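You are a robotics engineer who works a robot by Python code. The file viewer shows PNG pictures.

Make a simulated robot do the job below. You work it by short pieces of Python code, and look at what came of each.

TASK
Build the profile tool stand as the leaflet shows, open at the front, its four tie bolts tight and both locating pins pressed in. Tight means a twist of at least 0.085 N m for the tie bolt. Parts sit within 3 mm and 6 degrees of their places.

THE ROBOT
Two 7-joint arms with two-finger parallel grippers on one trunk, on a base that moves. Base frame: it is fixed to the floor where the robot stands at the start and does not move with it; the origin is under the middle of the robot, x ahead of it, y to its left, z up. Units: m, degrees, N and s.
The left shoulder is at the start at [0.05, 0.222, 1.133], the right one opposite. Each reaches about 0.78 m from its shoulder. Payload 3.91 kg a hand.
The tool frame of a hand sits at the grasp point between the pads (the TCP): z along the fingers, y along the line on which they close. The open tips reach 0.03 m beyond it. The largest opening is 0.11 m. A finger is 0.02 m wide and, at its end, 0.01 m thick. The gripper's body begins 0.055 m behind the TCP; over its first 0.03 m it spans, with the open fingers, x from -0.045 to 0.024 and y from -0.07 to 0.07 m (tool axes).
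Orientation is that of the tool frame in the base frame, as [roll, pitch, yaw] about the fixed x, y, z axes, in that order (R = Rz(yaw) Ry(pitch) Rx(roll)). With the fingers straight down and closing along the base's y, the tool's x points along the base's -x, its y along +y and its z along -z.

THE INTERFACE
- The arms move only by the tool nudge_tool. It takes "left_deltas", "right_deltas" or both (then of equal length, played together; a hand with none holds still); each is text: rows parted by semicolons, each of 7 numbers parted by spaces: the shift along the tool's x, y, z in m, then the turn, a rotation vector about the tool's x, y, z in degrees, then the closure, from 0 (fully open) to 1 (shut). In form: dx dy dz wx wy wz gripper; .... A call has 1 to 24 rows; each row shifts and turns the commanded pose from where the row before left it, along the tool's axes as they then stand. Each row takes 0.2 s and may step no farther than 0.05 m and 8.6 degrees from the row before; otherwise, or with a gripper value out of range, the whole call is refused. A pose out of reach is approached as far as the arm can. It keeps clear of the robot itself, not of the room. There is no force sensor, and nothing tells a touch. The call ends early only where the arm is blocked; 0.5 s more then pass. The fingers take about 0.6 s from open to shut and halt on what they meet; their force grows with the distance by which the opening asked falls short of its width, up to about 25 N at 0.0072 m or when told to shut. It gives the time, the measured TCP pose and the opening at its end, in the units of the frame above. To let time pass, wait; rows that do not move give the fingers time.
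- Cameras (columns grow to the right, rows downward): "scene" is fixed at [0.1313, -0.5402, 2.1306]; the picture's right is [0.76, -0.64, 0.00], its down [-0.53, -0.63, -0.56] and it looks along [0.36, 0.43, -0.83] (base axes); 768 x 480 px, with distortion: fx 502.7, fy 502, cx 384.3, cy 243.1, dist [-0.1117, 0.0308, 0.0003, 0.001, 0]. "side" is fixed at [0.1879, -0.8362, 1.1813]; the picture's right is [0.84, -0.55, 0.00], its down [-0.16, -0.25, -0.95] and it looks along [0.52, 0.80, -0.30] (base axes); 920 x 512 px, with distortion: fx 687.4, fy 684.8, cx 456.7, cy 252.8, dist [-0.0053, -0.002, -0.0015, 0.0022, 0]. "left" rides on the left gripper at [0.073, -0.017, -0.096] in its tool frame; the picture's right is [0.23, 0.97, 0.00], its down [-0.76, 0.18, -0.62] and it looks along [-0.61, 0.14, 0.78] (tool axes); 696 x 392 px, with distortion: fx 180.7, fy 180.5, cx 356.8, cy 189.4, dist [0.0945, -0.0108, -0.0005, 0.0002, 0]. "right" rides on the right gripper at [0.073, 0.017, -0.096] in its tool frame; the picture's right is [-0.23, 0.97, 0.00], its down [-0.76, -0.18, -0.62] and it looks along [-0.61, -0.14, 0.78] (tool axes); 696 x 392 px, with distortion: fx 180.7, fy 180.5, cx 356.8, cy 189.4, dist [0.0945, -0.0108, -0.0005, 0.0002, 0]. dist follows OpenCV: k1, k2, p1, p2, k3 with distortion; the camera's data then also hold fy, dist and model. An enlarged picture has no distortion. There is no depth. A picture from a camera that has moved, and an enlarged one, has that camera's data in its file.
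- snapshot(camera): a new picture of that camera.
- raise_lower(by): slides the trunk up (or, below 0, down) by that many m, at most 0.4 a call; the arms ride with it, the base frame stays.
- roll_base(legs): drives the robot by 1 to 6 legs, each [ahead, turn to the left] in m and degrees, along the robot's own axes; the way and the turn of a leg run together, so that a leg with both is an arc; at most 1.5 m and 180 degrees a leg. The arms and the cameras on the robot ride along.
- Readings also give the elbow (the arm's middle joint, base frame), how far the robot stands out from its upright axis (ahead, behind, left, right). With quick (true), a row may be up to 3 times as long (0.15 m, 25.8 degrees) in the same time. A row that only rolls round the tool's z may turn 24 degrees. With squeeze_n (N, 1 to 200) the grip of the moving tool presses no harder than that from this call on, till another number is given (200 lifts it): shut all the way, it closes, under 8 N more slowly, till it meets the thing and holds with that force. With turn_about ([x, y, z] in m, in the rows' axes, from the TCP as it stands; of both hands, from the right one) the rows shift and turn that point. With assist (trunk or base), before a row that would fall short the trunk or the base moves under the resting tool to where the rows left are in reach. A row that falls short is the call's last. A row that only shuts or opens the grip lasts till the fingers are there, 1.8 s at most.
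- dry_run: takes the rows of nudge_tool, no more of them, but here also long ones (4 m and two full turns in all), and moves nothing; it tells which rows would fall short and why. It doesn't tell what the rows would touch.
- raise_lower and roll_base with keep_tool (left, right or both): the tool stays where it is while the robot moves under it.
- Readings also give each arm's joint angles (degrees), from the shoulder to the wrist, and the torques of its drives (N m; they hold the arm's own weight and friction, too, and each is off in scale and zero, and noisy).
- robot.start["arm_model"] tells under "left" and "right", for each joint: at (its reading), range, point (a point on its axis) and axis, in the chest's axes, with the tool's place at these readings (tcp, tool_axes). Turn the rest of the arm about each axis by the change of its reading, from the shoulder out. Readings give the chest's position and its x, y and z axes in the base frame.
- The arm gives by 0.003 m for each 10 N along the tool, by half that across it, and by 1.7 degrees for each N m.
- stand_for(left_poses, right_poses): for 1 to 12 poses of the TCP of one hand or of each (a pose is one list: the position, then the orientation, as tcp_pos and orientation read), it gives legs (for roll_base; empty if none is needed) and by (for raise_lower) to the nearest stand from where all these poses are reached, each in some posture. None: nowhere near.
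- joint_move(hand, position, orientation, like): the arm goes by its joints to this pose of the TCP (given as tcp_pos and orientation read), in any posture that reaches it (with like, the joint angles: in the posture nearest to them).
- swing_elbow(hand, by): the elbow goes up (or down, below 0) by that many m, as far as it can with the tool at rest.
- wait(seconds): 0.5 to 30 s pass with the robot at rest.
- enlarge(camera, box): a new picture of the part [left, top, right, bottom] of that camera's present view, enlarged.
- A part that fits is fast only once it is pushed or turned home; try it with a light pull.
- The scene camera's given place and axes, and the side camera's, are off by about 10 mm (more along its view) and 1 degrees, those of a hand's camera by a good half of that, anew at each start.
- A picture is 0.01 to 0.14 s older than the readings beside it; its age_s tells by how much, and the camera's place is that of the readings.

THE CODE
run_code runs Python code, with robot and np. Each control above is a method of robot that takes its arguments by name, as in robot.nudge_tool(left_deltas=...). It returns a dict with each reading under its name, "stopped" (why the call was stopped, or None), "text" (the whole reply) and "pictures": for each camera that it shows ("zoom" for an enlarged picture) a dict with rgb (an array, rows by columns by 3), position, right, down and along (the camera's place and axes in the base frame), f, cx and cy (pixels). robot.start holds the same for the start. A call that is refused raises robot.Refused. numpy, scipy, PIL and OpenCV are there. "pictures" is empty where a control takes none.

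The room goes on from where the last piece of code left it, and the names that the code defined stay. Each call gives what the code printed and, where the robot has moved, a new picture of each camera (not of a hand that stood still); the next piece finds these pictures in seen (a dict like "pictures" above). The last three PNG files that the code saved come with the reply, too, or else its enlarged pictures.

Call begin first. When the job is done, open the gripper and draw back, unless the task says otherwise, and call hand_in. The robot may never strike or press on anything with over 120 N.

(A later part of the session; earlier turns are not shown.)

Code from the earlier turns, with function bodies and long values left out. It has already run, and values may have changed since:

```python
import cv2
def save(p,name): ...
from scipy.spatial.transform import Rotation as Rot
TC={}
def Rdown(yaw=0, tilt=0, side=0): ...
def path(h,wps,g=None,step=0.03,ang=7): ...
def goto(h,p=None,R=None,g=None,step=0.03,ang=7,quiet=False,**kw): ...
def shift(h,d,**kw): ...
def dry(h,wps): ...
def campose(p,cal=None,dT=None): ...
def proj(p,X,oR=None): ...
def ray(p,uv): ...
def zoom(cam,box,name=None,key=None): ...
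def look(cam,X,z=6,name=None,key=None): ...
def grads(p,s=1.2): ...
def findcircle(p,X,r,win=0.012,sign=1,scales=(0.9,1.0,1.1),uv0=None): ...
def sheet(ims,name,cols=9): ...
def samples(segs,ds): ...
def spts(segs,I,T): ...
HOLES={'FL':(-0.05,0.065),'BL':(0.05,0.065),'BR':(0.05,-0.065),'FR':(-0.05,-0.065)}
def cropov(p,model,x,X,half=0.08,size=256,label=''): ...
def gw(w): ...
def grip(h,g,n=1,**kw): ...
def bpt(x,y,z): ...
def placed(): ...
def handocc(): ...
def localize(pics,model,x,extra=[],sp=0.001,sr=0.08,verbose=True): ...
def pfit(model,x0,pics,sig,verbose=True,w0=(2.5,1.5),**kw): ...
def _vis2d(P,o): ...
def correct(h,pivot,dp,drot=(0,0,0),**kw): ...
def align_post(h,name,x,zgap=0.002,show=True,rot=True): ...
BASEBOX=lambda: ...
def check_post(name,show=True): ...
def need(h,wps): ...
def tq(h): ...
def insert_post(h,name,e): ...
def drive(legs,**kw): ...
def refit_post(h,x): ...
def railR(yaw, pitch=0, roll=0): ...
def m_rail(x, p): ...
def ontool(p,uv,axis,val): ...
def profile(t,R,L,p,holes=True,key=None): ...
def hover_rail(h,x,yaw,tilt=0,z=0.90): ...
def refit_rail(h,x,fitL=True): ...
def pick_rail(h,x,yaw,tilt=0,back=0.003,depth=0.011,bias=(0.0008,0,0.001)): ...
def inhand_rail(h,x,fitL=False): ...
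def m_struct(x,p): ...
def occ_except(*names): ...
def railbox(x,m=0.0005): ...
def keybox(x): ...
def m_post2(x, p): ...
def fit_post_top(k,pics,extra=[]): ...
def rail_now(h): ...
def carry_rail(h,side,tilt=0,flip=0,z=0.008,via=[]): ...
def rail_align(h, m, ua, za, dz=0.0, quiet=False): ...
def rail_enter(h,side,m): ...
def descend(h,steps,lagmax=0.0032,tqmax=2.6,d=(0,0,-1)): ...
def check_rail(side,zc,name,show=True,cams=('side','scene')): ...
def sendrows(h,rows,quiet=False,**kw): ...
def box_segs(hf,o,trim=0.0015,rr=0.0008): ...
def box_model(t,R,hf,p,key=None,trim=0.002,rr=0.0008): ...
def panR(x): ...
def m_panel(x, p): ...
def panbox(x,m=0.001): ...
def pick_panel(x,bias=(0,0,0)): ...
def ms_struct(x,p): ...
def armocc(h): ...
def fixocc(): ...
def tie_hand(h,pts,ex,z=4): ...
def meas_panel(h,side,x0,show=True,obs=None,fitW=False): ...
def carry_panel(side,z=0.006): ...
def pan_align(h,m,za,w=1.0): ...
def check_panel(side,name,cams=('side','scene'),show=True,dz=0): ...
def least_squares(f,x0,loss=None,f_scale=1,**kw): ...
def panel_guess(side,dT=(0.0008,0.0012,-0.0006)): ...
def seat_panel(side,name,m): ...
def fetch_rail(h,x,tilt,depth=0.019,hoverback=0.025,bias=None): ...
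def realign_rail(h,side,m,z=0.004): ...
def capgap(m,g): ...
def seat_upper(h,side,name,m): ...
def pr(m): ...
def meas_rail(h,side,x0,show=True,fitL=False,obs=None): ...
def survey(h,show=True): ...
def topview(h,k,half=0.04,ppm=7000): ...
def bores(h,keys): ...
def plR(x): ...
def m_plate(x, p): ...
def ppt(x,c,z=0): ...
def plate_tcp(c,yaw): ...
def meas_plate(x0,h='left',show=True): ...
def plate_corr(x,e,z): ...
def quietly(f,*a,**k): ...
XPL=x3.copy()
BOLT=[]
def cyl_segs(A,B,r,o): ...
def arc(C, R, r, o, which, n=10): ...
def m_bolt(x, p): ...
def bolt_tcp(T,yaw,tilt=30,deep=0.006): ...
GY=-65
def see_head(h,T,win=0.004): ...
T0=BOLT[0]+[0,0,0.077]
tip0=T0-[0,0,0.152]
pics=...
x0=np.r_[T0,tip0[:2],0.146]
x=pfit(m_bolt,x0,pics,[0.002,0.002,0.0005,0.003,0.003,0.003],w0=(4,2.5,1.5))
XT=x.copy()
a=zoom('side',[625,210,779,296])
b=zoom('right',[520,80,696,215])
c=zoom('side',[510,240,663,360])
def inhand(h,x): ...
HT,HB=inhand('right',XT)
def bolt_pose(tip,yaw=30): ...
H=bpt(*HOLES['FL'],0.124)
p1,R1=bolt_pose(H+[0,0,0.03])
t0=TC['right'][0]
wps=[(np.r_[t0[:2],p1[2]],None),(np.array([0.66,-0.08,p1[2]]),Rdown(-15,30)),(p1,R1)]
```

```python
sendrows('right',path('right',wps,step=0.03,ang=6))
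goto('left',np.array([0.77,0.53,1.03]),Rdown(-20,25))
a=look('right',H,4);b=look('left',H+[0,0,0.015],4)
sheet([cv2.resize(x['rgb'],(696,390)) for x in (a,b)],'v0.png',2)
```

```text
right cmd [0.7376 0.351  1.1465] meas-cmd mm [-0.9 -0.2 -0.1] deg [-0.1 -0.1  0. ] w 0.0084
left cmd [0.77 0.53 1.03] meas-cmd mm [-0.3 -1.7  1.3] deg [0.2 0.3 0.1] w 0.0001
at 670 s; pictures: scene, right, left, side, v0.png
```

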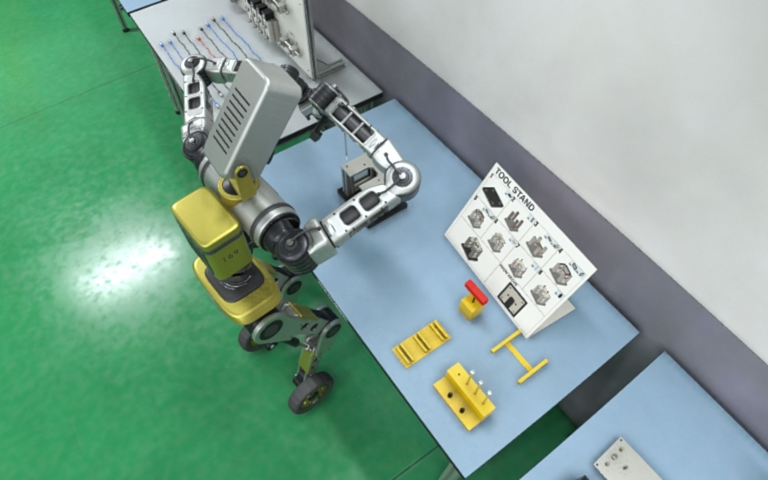

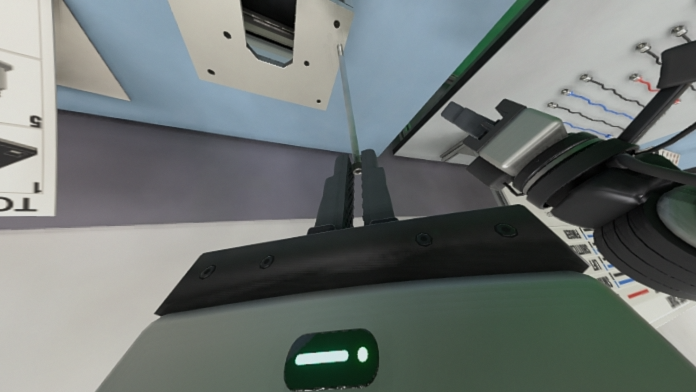

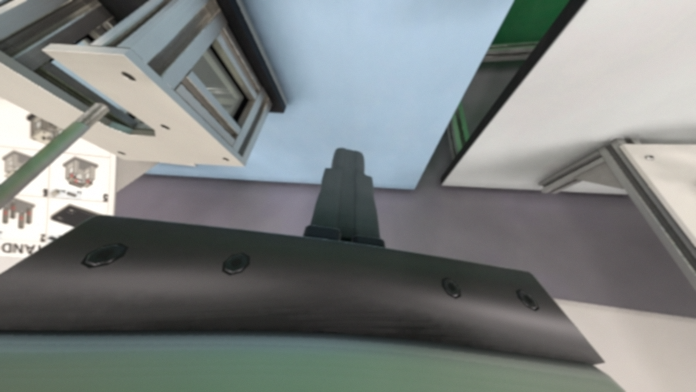

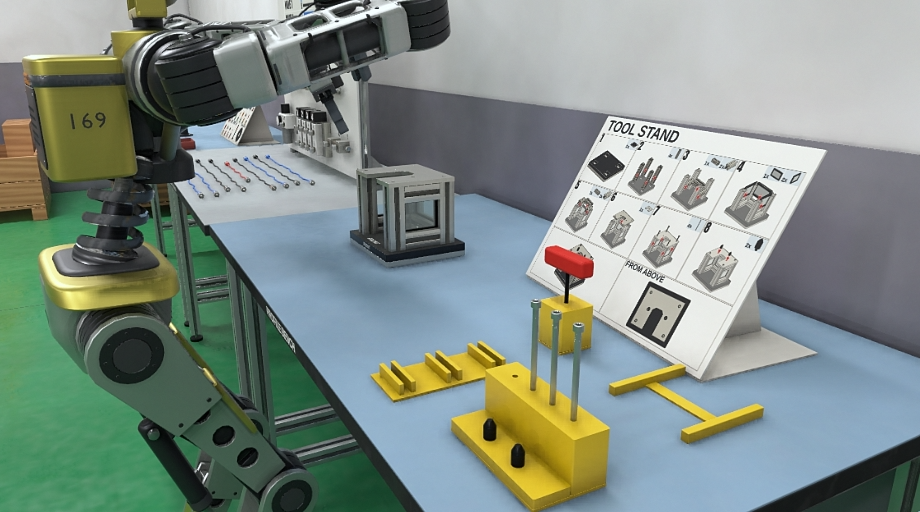

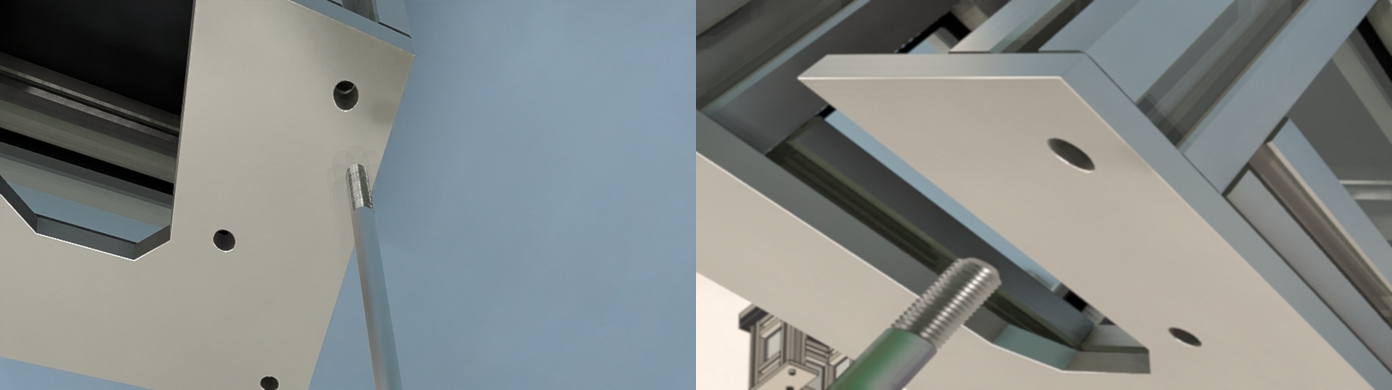

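```python
def tie_hole(pics,H,r=0.0035,win=0.003):
    p=pics[0];p.pop('dT',None);p.pop('fix',None);uv,sc,s,e=findcircle(p,H,r,win,scales=(0.95,1.0,1.05))
    o,d=ray(p,uv);d=d/np.linalg.norm(d);c=o+d*((H-o)@d);dT=np.r_[0,0,0,H-c]
    for q in pics: q['dT']=dT
    return (H-c)*1000,sc,s
def meas_bolt(H,show=True,cams=('right','left'),L=0.1432):
    t,R=TC['right'];T=t+R.apply(HT);B=t+R.apply(HB);pics=[];views=[]
    for cam in cams:
        ps=[look(cam,0.5*(H+B) if B[2]>H[2] else H,6),look(cam,0.5*(T+np.r_[B[:2],max(B[2],H[2])]),2.5)]
        ps=[p for p in ps if p is not None];d,sc,s=tie_hole(ps,H);print('  ',cam,'tie',np.round(d,1),round(sc,1),s);pics+=ps;views.append(ps[0])
    ps=[look('side',0.5*(T+B),6)];pics+=ps
    for p in pics: p['occ']=handocc()+placed()
    x0=np.r_[T,B[:2],L];x=pfit(m_bolt,x0,pics,[0.002,0.002,0.001,0.003,0.003,0.0003],w0=(3,2,1.2))
    print('  tip-H mm',np.round((x[3:5]-H[:2])*1000,2),'head-H',np.round((x[:2]-H[:2])*1000,2),'tip above',round((x[2]-x[5]-0.006-H[2])*1000,1),'L',round(x[5],4))
    if show: sheet([cropov(p,m_bolt,x,0.5*(H+B) if B[2]>H[2] else H,0.016,340) for p in views]+[cropov(ps[0],m_bolt,x,0.5*(T+B),0.085,340)],'v0.png',3)
    return x
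shift('right',[0,0,-0.02],quiet=True)
x=meas_bolt(H)
```

```text
right tie [0.9 0.7 0.6] 5.4 1.0
   left tie [ 0.2 -0.4  0.8] 5.0 0.95
  fit [('right', 88, 98, 0.12), ('right', 248, 269, 0.1), ('left', 9, 58, 0.18), ('left', 37, 176, 0.29), ('side', 77, 266, 0.37)]
  tip-H mm [-0.34 -1.16] head-H [2.24 0.51] tip above 11.8 L 0.143
at 671 s; pictures: scene, right, side, v0.png
```

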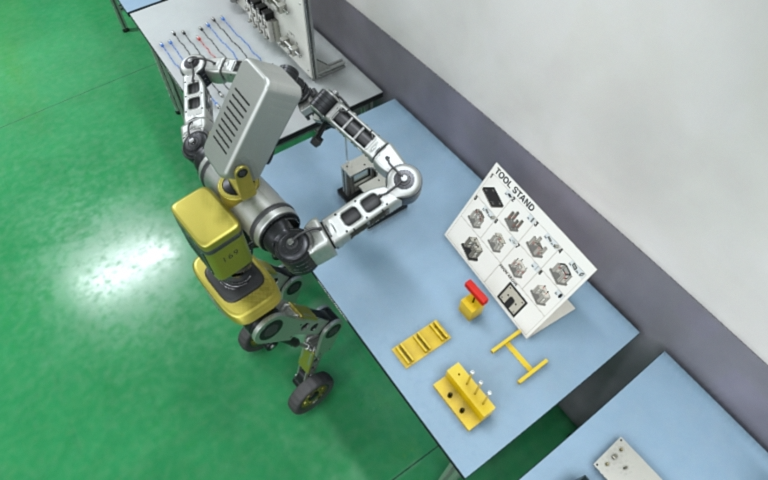

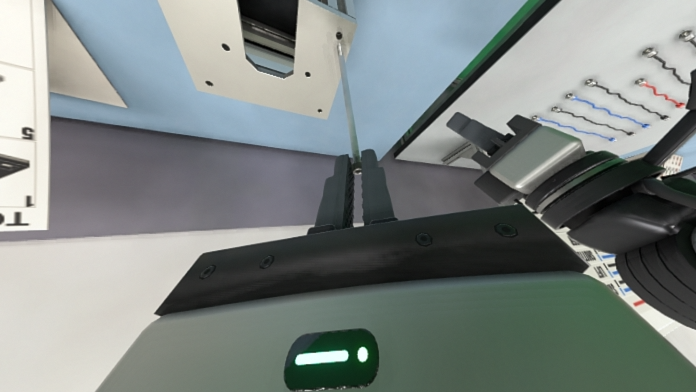

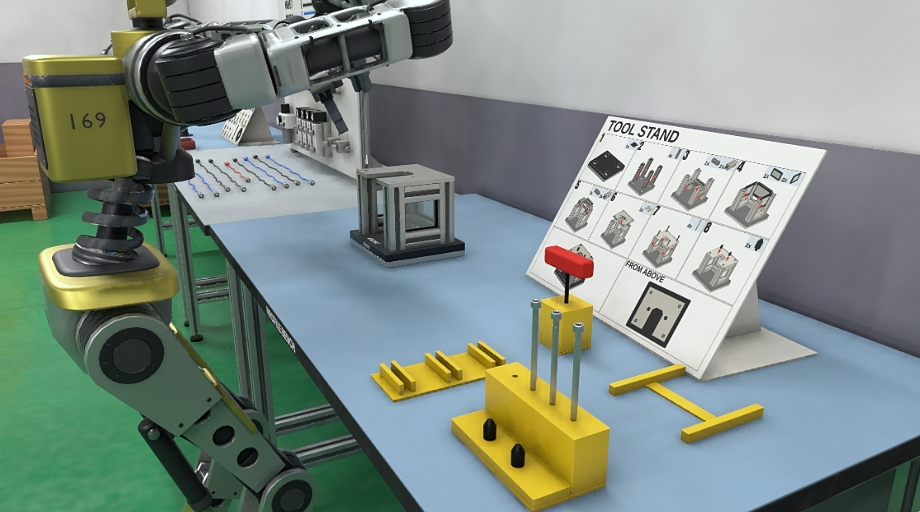

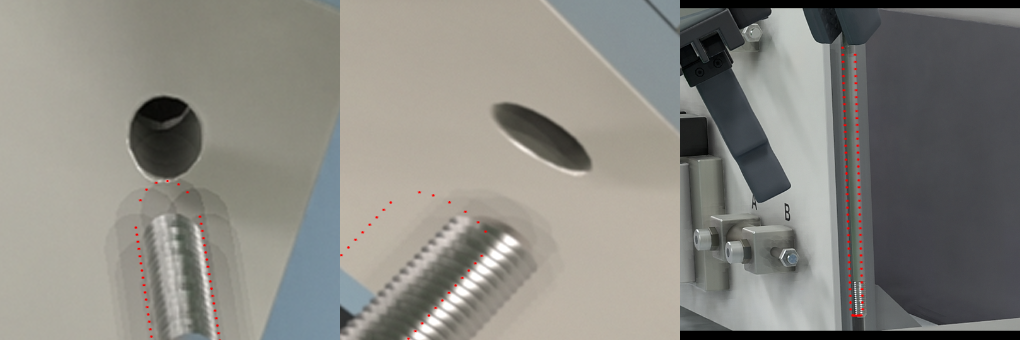

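```python
def escore(model,x,pics,ds=0.001):
    tot=0
    for p in pics:
        if '_g' not in p: p['_g']=grads(p,1.0)
        oR=campose(p);segs,boxes=model(x,p);I,T=samples(segs,ds);X=spts(segs,I,T);H_,W_=p['rgb'].shape[:2]
        uv=proj(p,X,oR);dd=segs[I,1]-segs[I,0];dd/=np.linalg.norm(dd,axis=1)[:,None];tg=proj(p,X+dd*1e-4,oR)-uv;n=np.c_[tg[:,1],-tg[:,0]]/np.linalg.norm(tg,axis=1)[:,None]
        ok=(uv[:,0]>4)&(uv[:,0]<W_-5)&(uv[:,1]>4)&(uv[:,1]<H_-5)
        if ok.sum()<5: continue
        U=uv[ok,0:1].astype(np.float32);V=uv[ok,1:2].astype(np.float32)
        if '_g2' not in p: p['_g2']=grads(p,2.0)
        g=abs(cv2.remap(p['_g2'][0],U,V,cv2.INTER_LINEAR)[:,0]*n[ok,0]+cv2.remap(p['_g2'][1],U,V,cv2.INTER_LINEAR)[:,0]*n[ok,1])
        tot+=np.sqrt(g).mean()
    return tot
def meas_bolt(H,show=True,cams=('right','left'),L=0.1432,rng=0.007):
    t,R=TC['right'];T=t+R.apply(HT);B=t+R.apply(HB);pics=[];views=[]
    for cam in cams:
        ps=[look(cam,0.5*(H+B) if B[2]>H[2] else H,6),look(cam,0.5*(T+np.r_[B[:2],max(B[2],H[2])]),2.5)]
        ps=[p for p in ps if p is not None];d,sc,s=tie_hole(ps,H);print('  ',cam,'tie',np.round(d,1),round(sc,1),s);pics+=ps;views.append(ps[0])
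    ps=[look('side',0.5*(T+B),6)];pics+=ps
    for p in pics: p['occ']=handocc()+placed()
    x0=np.r_[T,B[:2],L];g=np.arange(-rng,rng+1e-5,0.0005)
    sc=np.array([[escore(m_bolt,x0+[0,0,0,a,b,0],views) for b in g] for a in g]);i,j=np.unravel_index(sc.argmax(),sc.shape);x0[3]+=g[i];x0[4]+=g[j]
    x=pfit(m_bolt,x0,pics,[0.002,0.002,0.001,0.003,0.003,0.0003],w0=(1.5,1.0))
    print('  tip-H mm',np.round((x[3:5]-H[:2])*1000,2),'head-H',np.round((x[:2]-H[:2])*1000,2),'tip above',round((x[2]-x[5]-0.006-H[2])*1000,1),'L',round(x[5],4))
    if show: sheet([cropov(p,m_bolt,x,0.5*(H+B) if B[2]>H[2] else H,0.016,340) for p in views]+[cropov(ps[0],m_bolt,x,0.5*(T+B),0.085,340)],'v0.png',3)
    return x
x=meas_bolt(H)
```

```text
right tie [0.9 0.7 0.6] 5.2 1.0
   left tie [ 0.2 -0.4  0.8] 5.0 0.95
  fit [('right', 89, 94, 0.09), ('right', 253, 270, 0.06), ('left', 47, 54, 0.12), ('left', 162, 175, 0.11), ('side', 245, 268, 0.06)]
  tip-H mm [2.51 0.03] head-H [1.81 0.3 ] tip above 11.1 L 0.1431
at 671 s; pictures: v0.png
```

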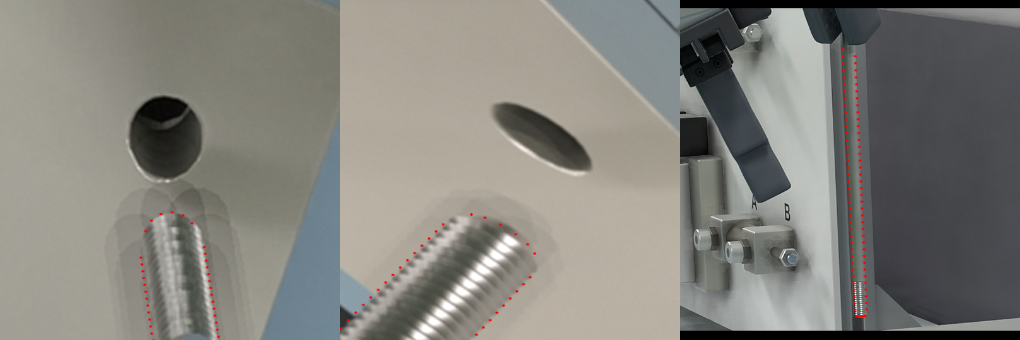

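```python
def align_bolt(x,H,above):
    global HT,HB
    HT,HB=inhand('right',x);t,R=TC['right'];B=t+R.apply(HB);T=t+R.apply(HT);ax=(T-B)/np.linalg.norm(T-B);w=np.degrees(np.cross(ax,[0,0,1]))
    if np.linalg.norm(w)<0.35: w*=0
    correct('right',B,H+[0,0,above]-B,w,step=0.004,quiet=True)
align_bolt(x,H,0.0035);x=meas_bolt(H,rng=0.002)
```

```text
right tie [-0.   1.1  0.2] 3.6 1.0
   left tie [ 0.  -0.5  0.7] 4.4 0.95
  fit [('right', 103, 107, 0.1), ('right', 252, 274, 0.07), ('left', 64, 70, 0.06), ('left', 172, 196, 0.12), ('side', 146, 269, 0.28)]
  tip-H mm [-0.78  1.12] head-H [-1.42  1.43] tip above 4.3 L 0.1431
at 672 s; pictures: scene, right, side, v0.png
```

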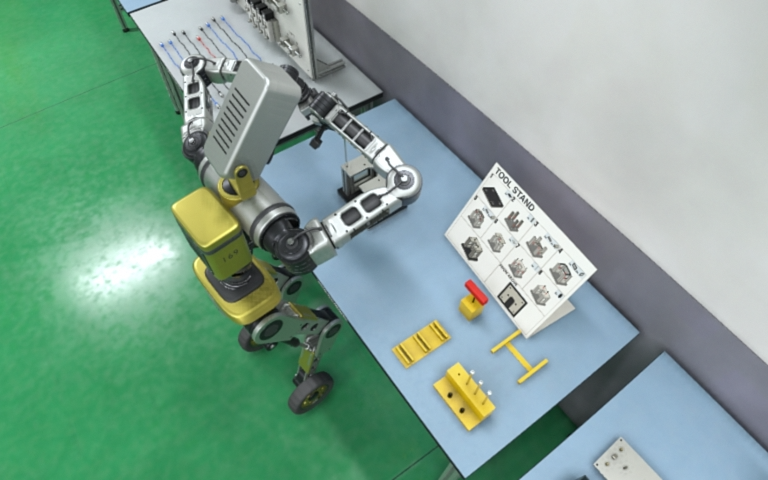

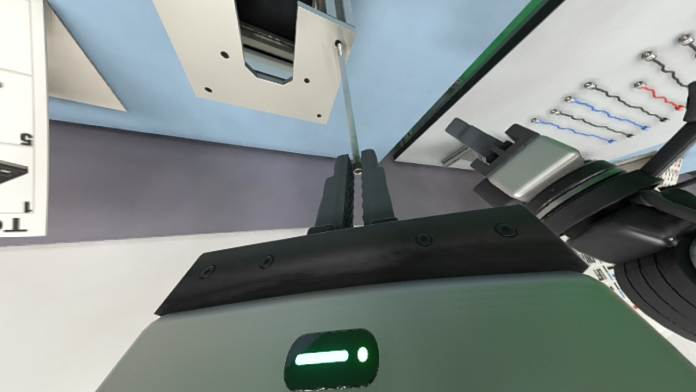

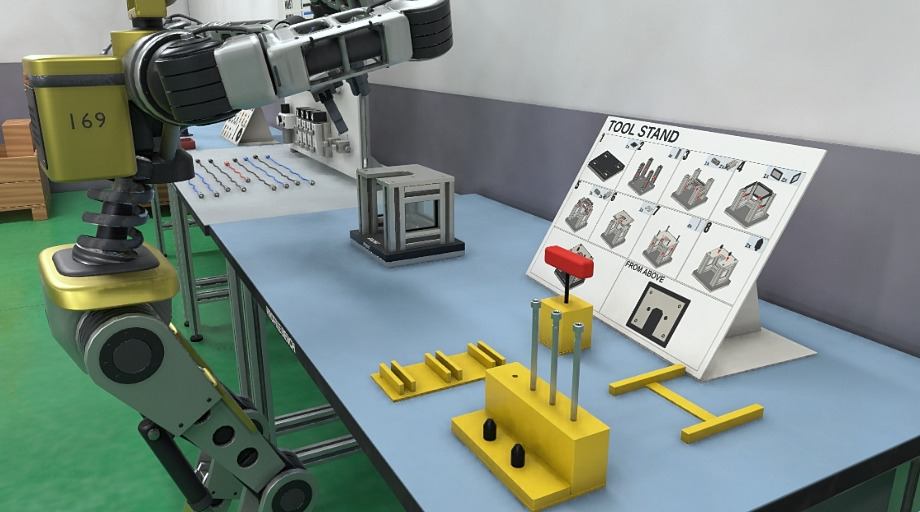

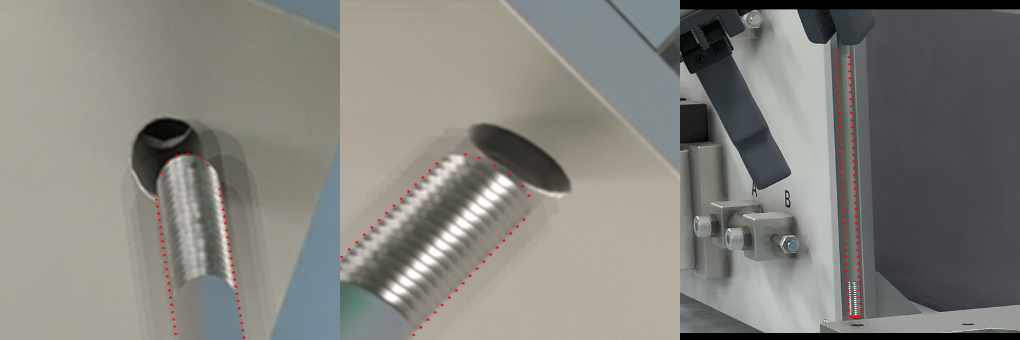

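```python
def close_in(x,H,above=0.0018,tol=0.0006,n=5):
    for i in range(n):
        e=np.r_[x[3:5]-H[:2],0];hgt=x[2]-x[5]-0.006-H[2]
        if np.linalg.norm(e)<tol and hgt<above+0.0012: break
        shift('right',-0.6*e+[0,0,0.8*(above-hgt)],step=0.002,quiet=True);x=meas_bolt(H,rng=0.002)
    return x
x=close_in(x,H)
```

```text
right tie [1.5 1.2 1.1] 3.5 1.0
   left tie [ 0.  -0.5  0.8] 3.8 1.0
  fit [('right', 102, 109, 0.11), ('right', 258, 271, 0.09), ('left', 56, 72, 0.06), ('left', 176, 201, 0.12), ('side', 199, 268, 0.11)]
  tip-H mm [-0.46  0.88] head-H [-0.98  1.1 ] tip above 2.3 L 0.143
   right tie [0.9 1.5 0.8] 3.2 0.95
   left tie [-0.  -0.5  0.8] 3.7 0.95
  fit [('right', 37, 101, 0.13), ('right', 33, 269, 0.37), ('left', 69, 72, 0.05), ('left', 172, 201, 0.08), ('side', 152, 272, 0.22)]
  tip-H mm [ 0.31 -1.21] head-H [ 0.31 -2.56] tip above 1.2 L 0.1431
   right tie [1.7 1.7 1.3] 3.3 1.0
   left tie [ 0.1 -0.5  0.7] 3.7 1.0
  fit [('right', 100, 107, 0.08), ('right', 256, 274, 0.05), ('left', 68, 72, 0.05), ('left', 177, 200, 0.12), ('side', 197, 267, 0.1)]
  tip-H mm [-0.3   0.81] head-H [-0.78  1.04] tip above 2.4 L 0.1431
   right tie [0.2 1.3 0.4] 2.8 0.95
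   left tie [ 0.  -0.5  0.8] 3.9 1.0
  fit [('right', 98, 107, 0.12), ('right', 255, 273, 0.08), ('left', 53, 73, 0.04), ('left', 172, 199, 0.13), ('side', 169, 267, 0.22)]
  tip-H mm [-0.78  0.39] head-H [-1.26  0.63] tip above 2.4 L 0.1431
   right tie [0.6 1.2 0.6] 2.8 1.05
   left tie [-0.  -0.5  0.8] 3.8 0.95
  fit [('right', 98, 107, 0.08), ('right', 257, 274, 0.07), ('left', 53, 74, 0.08), ('left', 174, 201, 0.11), ('side', 209, 268, 0.13)]
  tip-H mm [-0.28  0.  ] head-H [-0.8   0.25] tip above 1.6 L 0.1431
at 674 s; pictures: scene, side, v0.png
```

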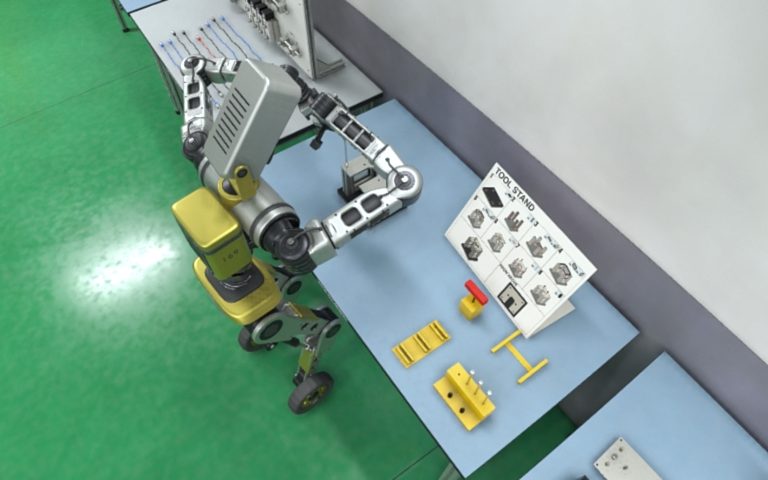

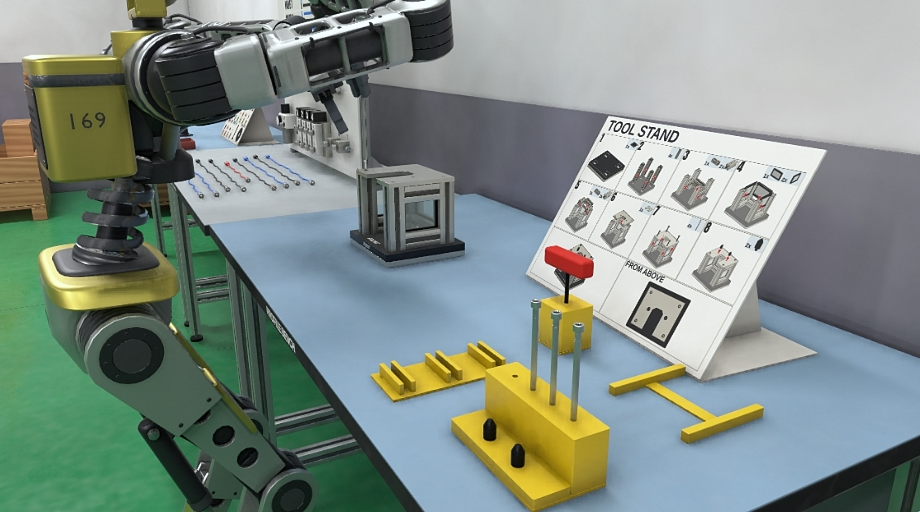

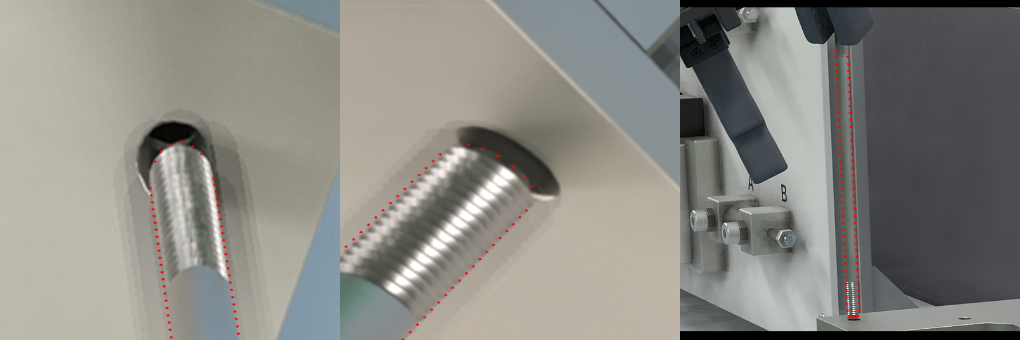

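```python
HT,HB=inhand('right',x)
ok=descend('right',[0.003,0.003,0.003,0.003,0.003,0.005])
def peek(H,name='v0.png'):
    t,R=TC['right'];T=t+R.apply(HT)
    ims=[look('right',H,6),look('left',H+[0,0,0.01],5),look('right',T,6)]
    sheet([cv2.resize(x['rgb'],(696,390)) for x in ims if x is not None],name,3)
peek(H)
```

```text
down 3:0.2/0.2 6:-0.8/0.1 9:-0.6/0.1 12:0.2/0.1 15:-1.7/0.1 20:-0.6/0.1
at 680 s; pictures: scene, right, side
```

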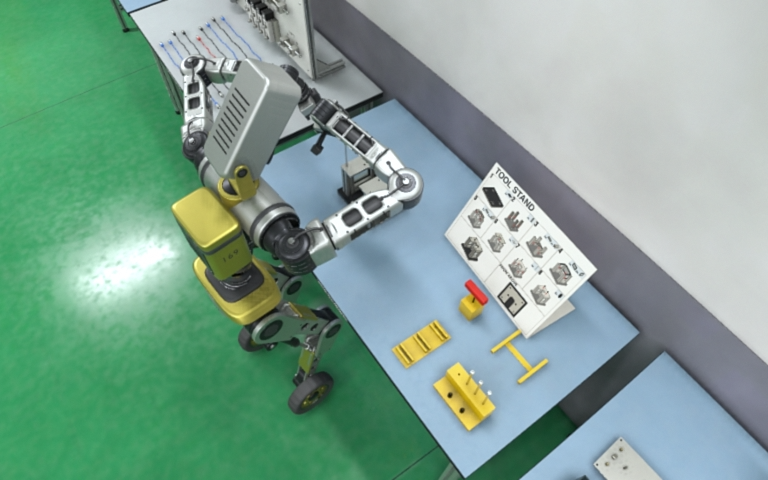

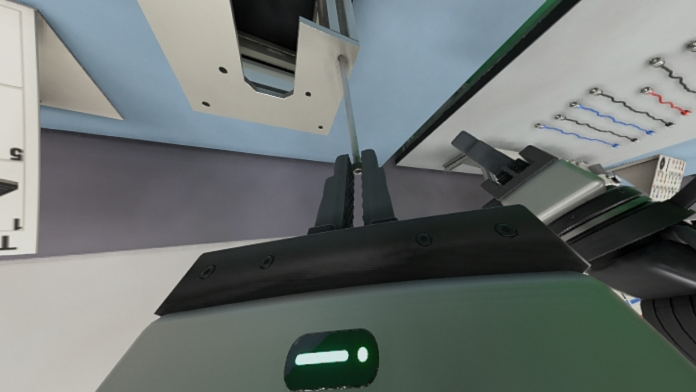

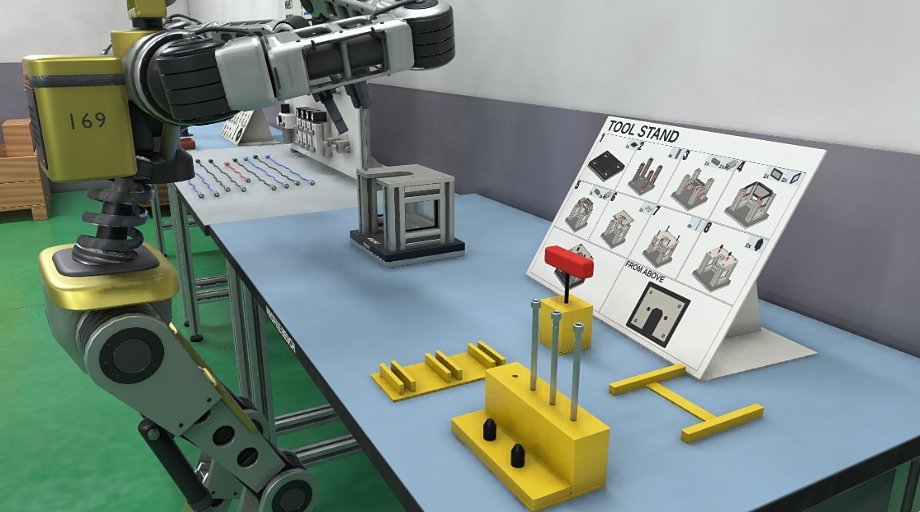

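```python
def peek(H,name='v0.png'):
    t,R=TC['right'];T=t+R.apply(HT)
    ims=[look('right',H,4),look('left',H+[0,0,0.01],5),look('side',H,6)]
    sheet([cv2.resize(x['rgb'],(620,348)) for x in ims if x is not None],name,3)
print(TC['right'][0],HT)
rem=TC['right'][0][2]-0.9855
ok=descend('right',[0.012,0.015,0.02,0.02,0.015,0.012,0.01,rem-0.104])
peek(H)
```

```text
[0.7363 0.3498 1.0961] [-0.0043  0.0017  0.0183]
 down 12:0.6/0.4 27:1.6/0.2 47:1.5/0.8 67:0.3/0.7 82:-0.0/0.4 94:0.6/0.5 104:-0.1/0.6 111:0.8/0.6
at 688 s; pictures: scene, right, side, v0.png
```

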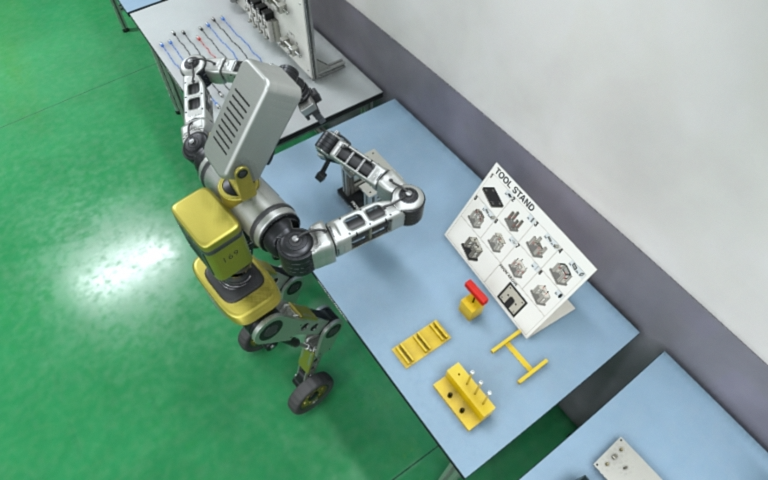

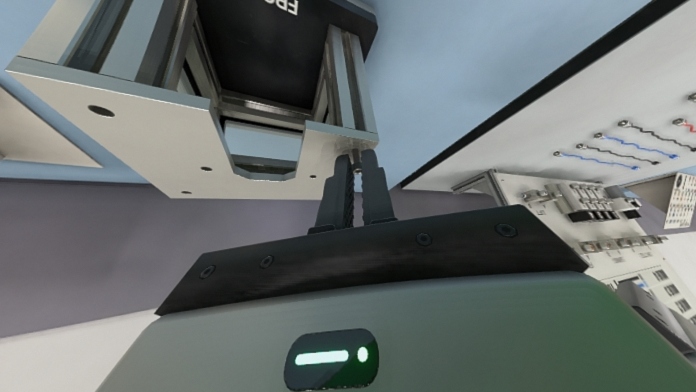

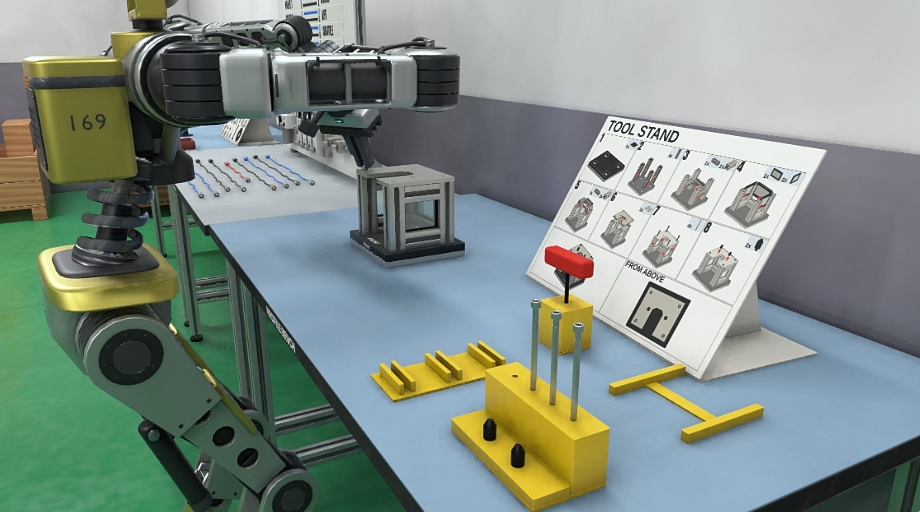

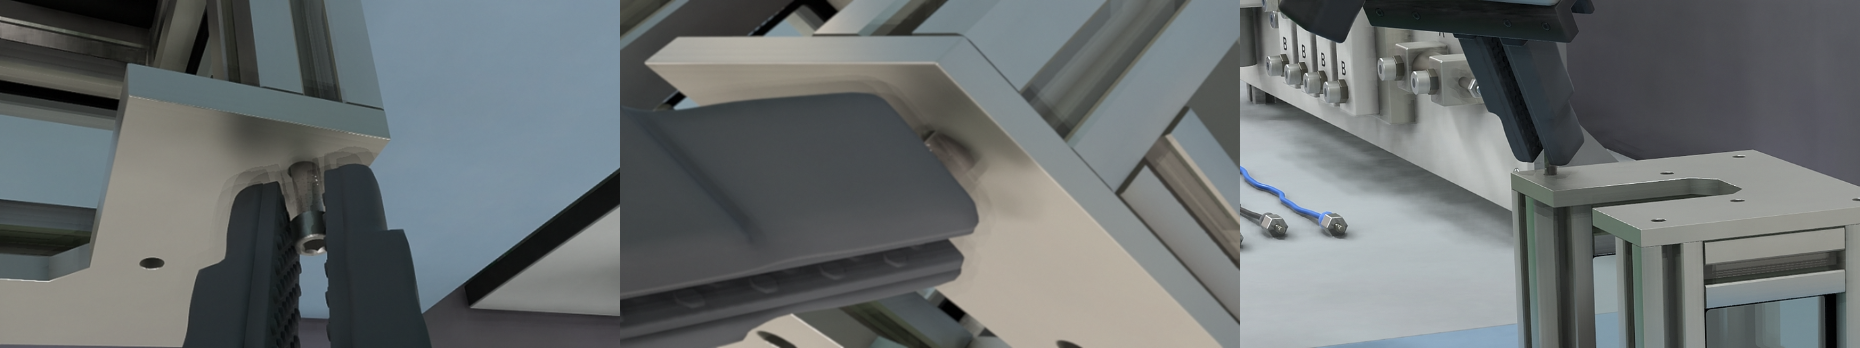

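```python
ok=descend('right',[0.002])
grip('right',gw(0.013));grip('right',gw(0.022))
shift('right',[0,0,0.04],step=0.015,quiet=True)
peek(H)
```

```text
down 2:-0.9/0.3
right width 0.0124
right width 0.0217
at 691 s; pictures: scene, right, side, v0.png
```

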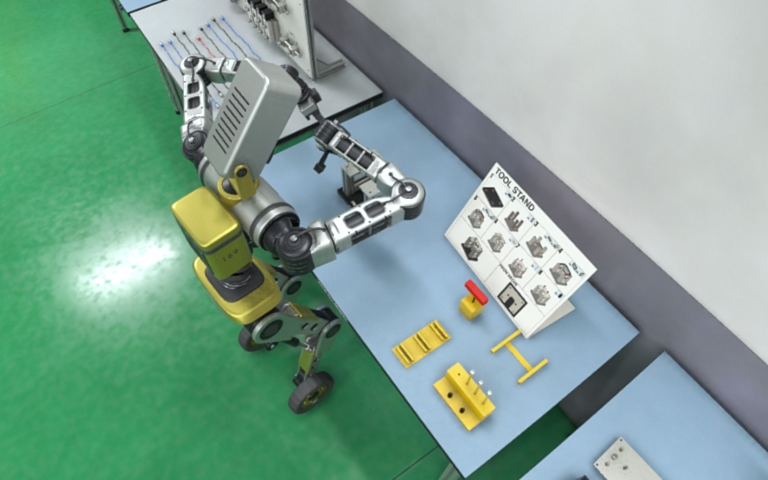

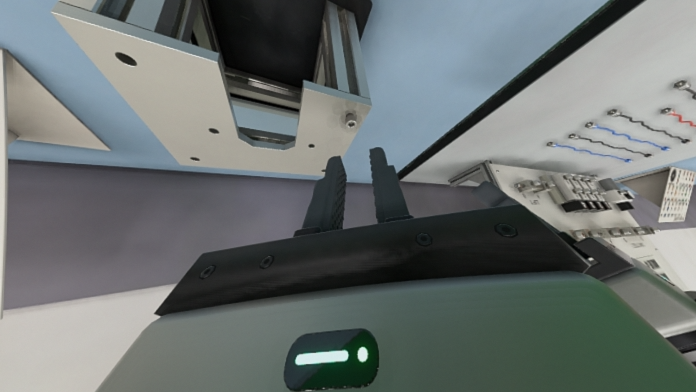

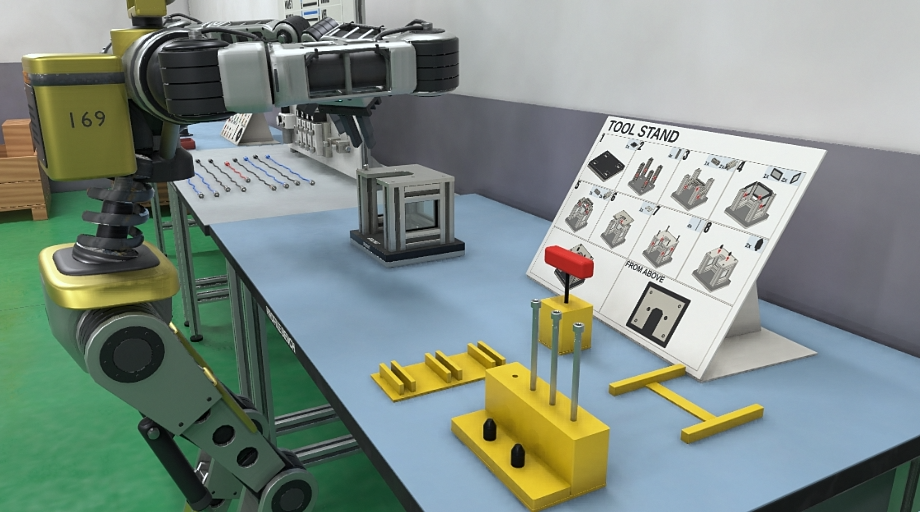

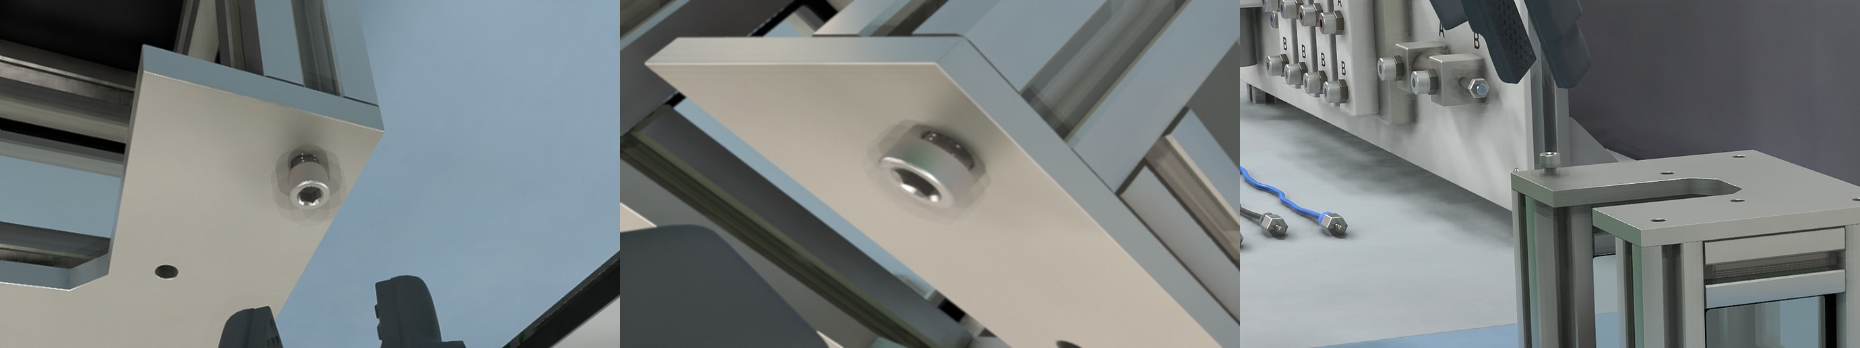

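```python
def m_head(x,p):
    T=np.array(x[:3]);o=campose(p)[0];I=Rot.identity();up=np.array([0,0,1.])
    s=cyl_segs(T-up*0.0055,T-up*0.0008,0.005,o)+arc(T-up*0.0003,I,0.0048,o,'far')+arc(T-up*0.006,I,0.005,o,'near')
    return np.array(s),[]
def loc_plate(cam,X,z=2.2,verbose=False):
    p=look(cam,X,z);p['occ']=handocc();return p
def meas_head(H,cams=('left','right'),h0=0.011,show=True,side=True):
    pics=[]
    for cam in cams:
        p=look(cam,H+[0,0,0.004],6);q=look(cam,0.6*H+0.4*bpt(0,0,0.124),2.2)
        if p is None: continue
        for k in(p,q): k['occ']=handocc()
        localize([q,p],m_plate,XPL,verbose=False);print('  ',cam,np.round(q['dT'][3:]*1000,1));pics.append(p)
    if side: p=look('side',H,6);p['occ']=handocc();pics.append(p)
    g=np.arange(0.005,0.016,0.0004);sc=[escore(m_head,H+[0,0,z],pics) for z in g];z=g[int(np.argmax(sc))]
    x=pfit(m_head,H+[0,0,z],pics,[0.0006,0.0006,0.002],w0=(1.0,))
    print('  head-H',np.round((x-H)*1000,2))
    if show: sheet([cropov(p,m_head,x,H+[0,0,0.005],0.014,340) for p in pics],'v0.png',3)
    return x
xh=meas_head(H)
```

```text
left [-0.4 -0.1  1. ]
   right [-0.2  1.7  0.5]
  fit [('left', 23, 28, 0.08), ('right', 26, 28, 0.04), ('side', 23, 28, 0.12)]
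  head-H [-0.06  0.29 10.06]
at 691 s; pictures: v0.png
```

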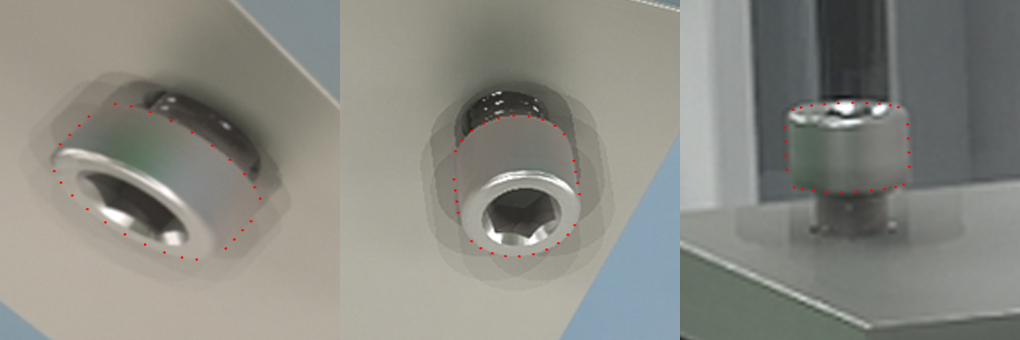

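```python
def to_bolt(k):
    T=BOLT[k]+[0.002,0.0032,0];p,R=bolt_tcp(T,GY);t0=TC['right'][0];zc=1.07
    wps=[(np.r_[t0[:2],zc],None),(np.array([0.66,-0.08,zc]),Rdown(-15,30)),(np.r_[p[:2],zc-0.03],R),(p+[0,0,0.02],R)]
    sendrows('right',path('right',wps,g=gw(0.022),step=0.035,ang=7),quiet=True)
    X,t,Rt,pp,uv,e=see_head('right',T);print('head seen',np.round((X-T)*1000,1),'true-cmd',np.round((t-TC['right'][0])*1000,1))
    T2=X-(t-TC['right'][0])*[1,1,0];p2,R=bolt_tcp(T2,GY);goto('right',p2,R,step=0.008,quiet=True)
    X,t,Rt,pp,uv,e=see_head('right',X);print('head in tool',np.round(Rt.inv().apply(X-t)*1000,1) if hasattr(Rt,'inv') else np.round(Rt.T@(X-t)*1000,1))
    im=pp['rgb'].copy()
    for q in uv+e: cv2.circle(im,tuple(np.round(q).astype(int)),1,(255,0,0),-1)
    sheet([im,cv2.resize(look('side',T,6)['rgb'],im.shape[1::-1])],'v0.png',2);return X
Xk=to_bolt(1)
```

```text
STOPPED None int 4 at its end (1 is at the shoulder); short by 0.022 m and 2.0 degrees)
right joints allow a turn about the tool's z of: [100.0, -240.0]
trunk travel left (down, up): [-0.38, 0.103]
robot x, y, heading: [0.3389, 0.2919, 2.0]
stands out: [0.462, 0.293, 0.546, 0.571]
chest position: [0.3365, 0.2926, 1.1412]
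chest axes: [[0.9994, 0.0335, 0.0001], [-0.0335, 0.9994, 0.0001], [-0.0001, -0.0001, 1.0]]
right cmd [ 0.5673 -0.3595  1.04  ] meas-cmd mm [117.4 399.1  30.3] deg [ 0.5  0.1 62.7] w 0.0217
Traceback (most recent call last):
  File "code122", line 11, in <module>
    Xk=to_bolt(1)
  File "code122", line 4, in to_bolt
    sendrows('right',path('right',wps,g=gw(0.022),step=0.035,ang=7),quiet=True)
    ~~~~~~~~^^^^^^^^^^^^^^^^^^^^^^^^^^^^^^^^^^^^^^^^^^^^^^^^^^^^^^^^^^^^^^^^^^^
  File "code61", line 9, in sendrows
    print('STOPPED',r['stopped'],r['text'][-400:]); report(h); sync(h); raise Short(str(r['stopped']))
                                                                        ^^^^^^^^^^^^^^^^^^^^^^^^^^^^^^
Short: None
at 694 s; pictures: scene, right, side
```

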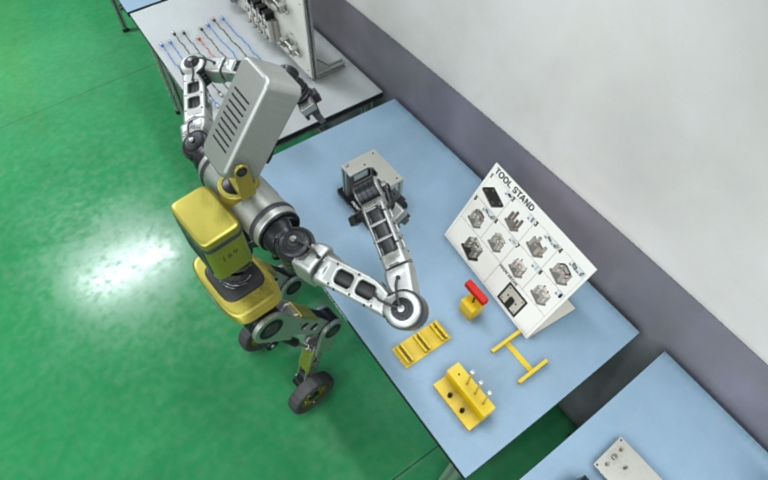

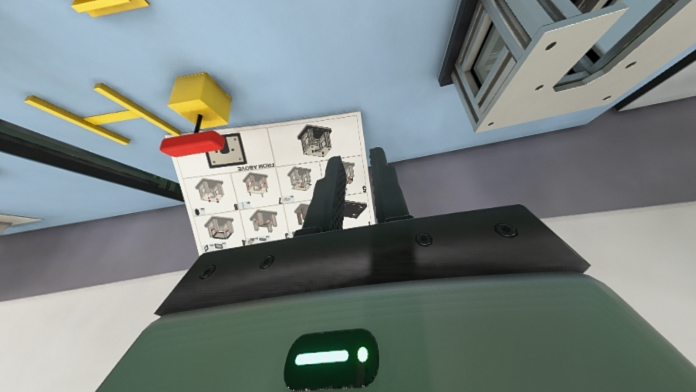

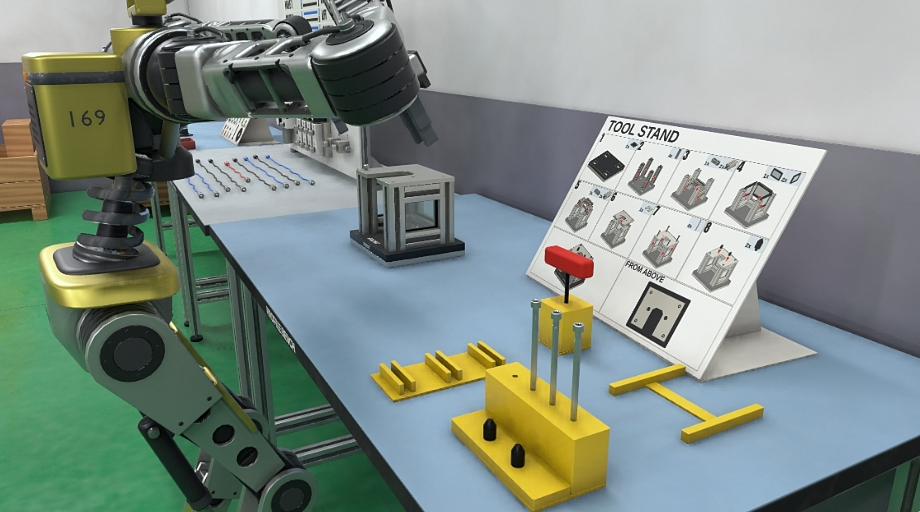

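```python
def safe(h,wps,**kw):
    s=dry(h,wps)
    if 'every row' not in str(s): raise Exception(s)
    return sendrows(h,path(h,wps,**kw),quiet=True)
def to_bolt(k,mid=True):
    T=BOLT[k]+[0.002,0.0032,0];p,R=bolt_tcp(T,GY);t0=TC['right'][0];zc=1.13
    wps=[(np.r_[t0[:2],zc],None)]+([(np.array([0.72,0.08,zc]),Rdown(5,30))] if mid else [])+[(np.array([0.70,-0.10,zc]),Rdown(-20,30)),(np.r_[p[:2],1.04],R),(p+[0,0,0.02],R)]
    safe('right',wps,g=gw(0.022),step=0.035,ang=7)
    X,t,Rt,pp,uv,e=see_head('right',T);print('head seen',np.round((X-T)*1000,1),'true-cmd',np.round((t-TC['right'][0])*1000,1))
    T2=X-(t-TC['right'][0])*[1,1,0];p2,R=bolt_tcp(T2,GY);goto('right',p2,R,step=0.008,quiet=True)
    X,t,Rt,pp,uv,e=see_head('right',X);print('head in tool',np.round(Rt.inv().apply(X-t)*1000,1) if hasattr(Rt,'inv') else np.round(Rt.T@(X-t)*1000,1))
    im=pp['rgb'].copy()
    for q in uv+e: cv2.circle(im,tuple(np.round(q).astype(int)),1,(255,0,0),-1)
    sheet([im,cv2.resize(look('side',T,6)['rgb'],im.shape[1::-1])],'v0.png',2);return X
Xk=to_bolt(1,mid=False)
```

```text
head seen [-0.9  0.2  0. ] true-cmd [-1.2  1.  -0.5]
head in tool [-0.6  0.2 18.2]
at 699 s; pictures: scene, right, side, v0.png
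```

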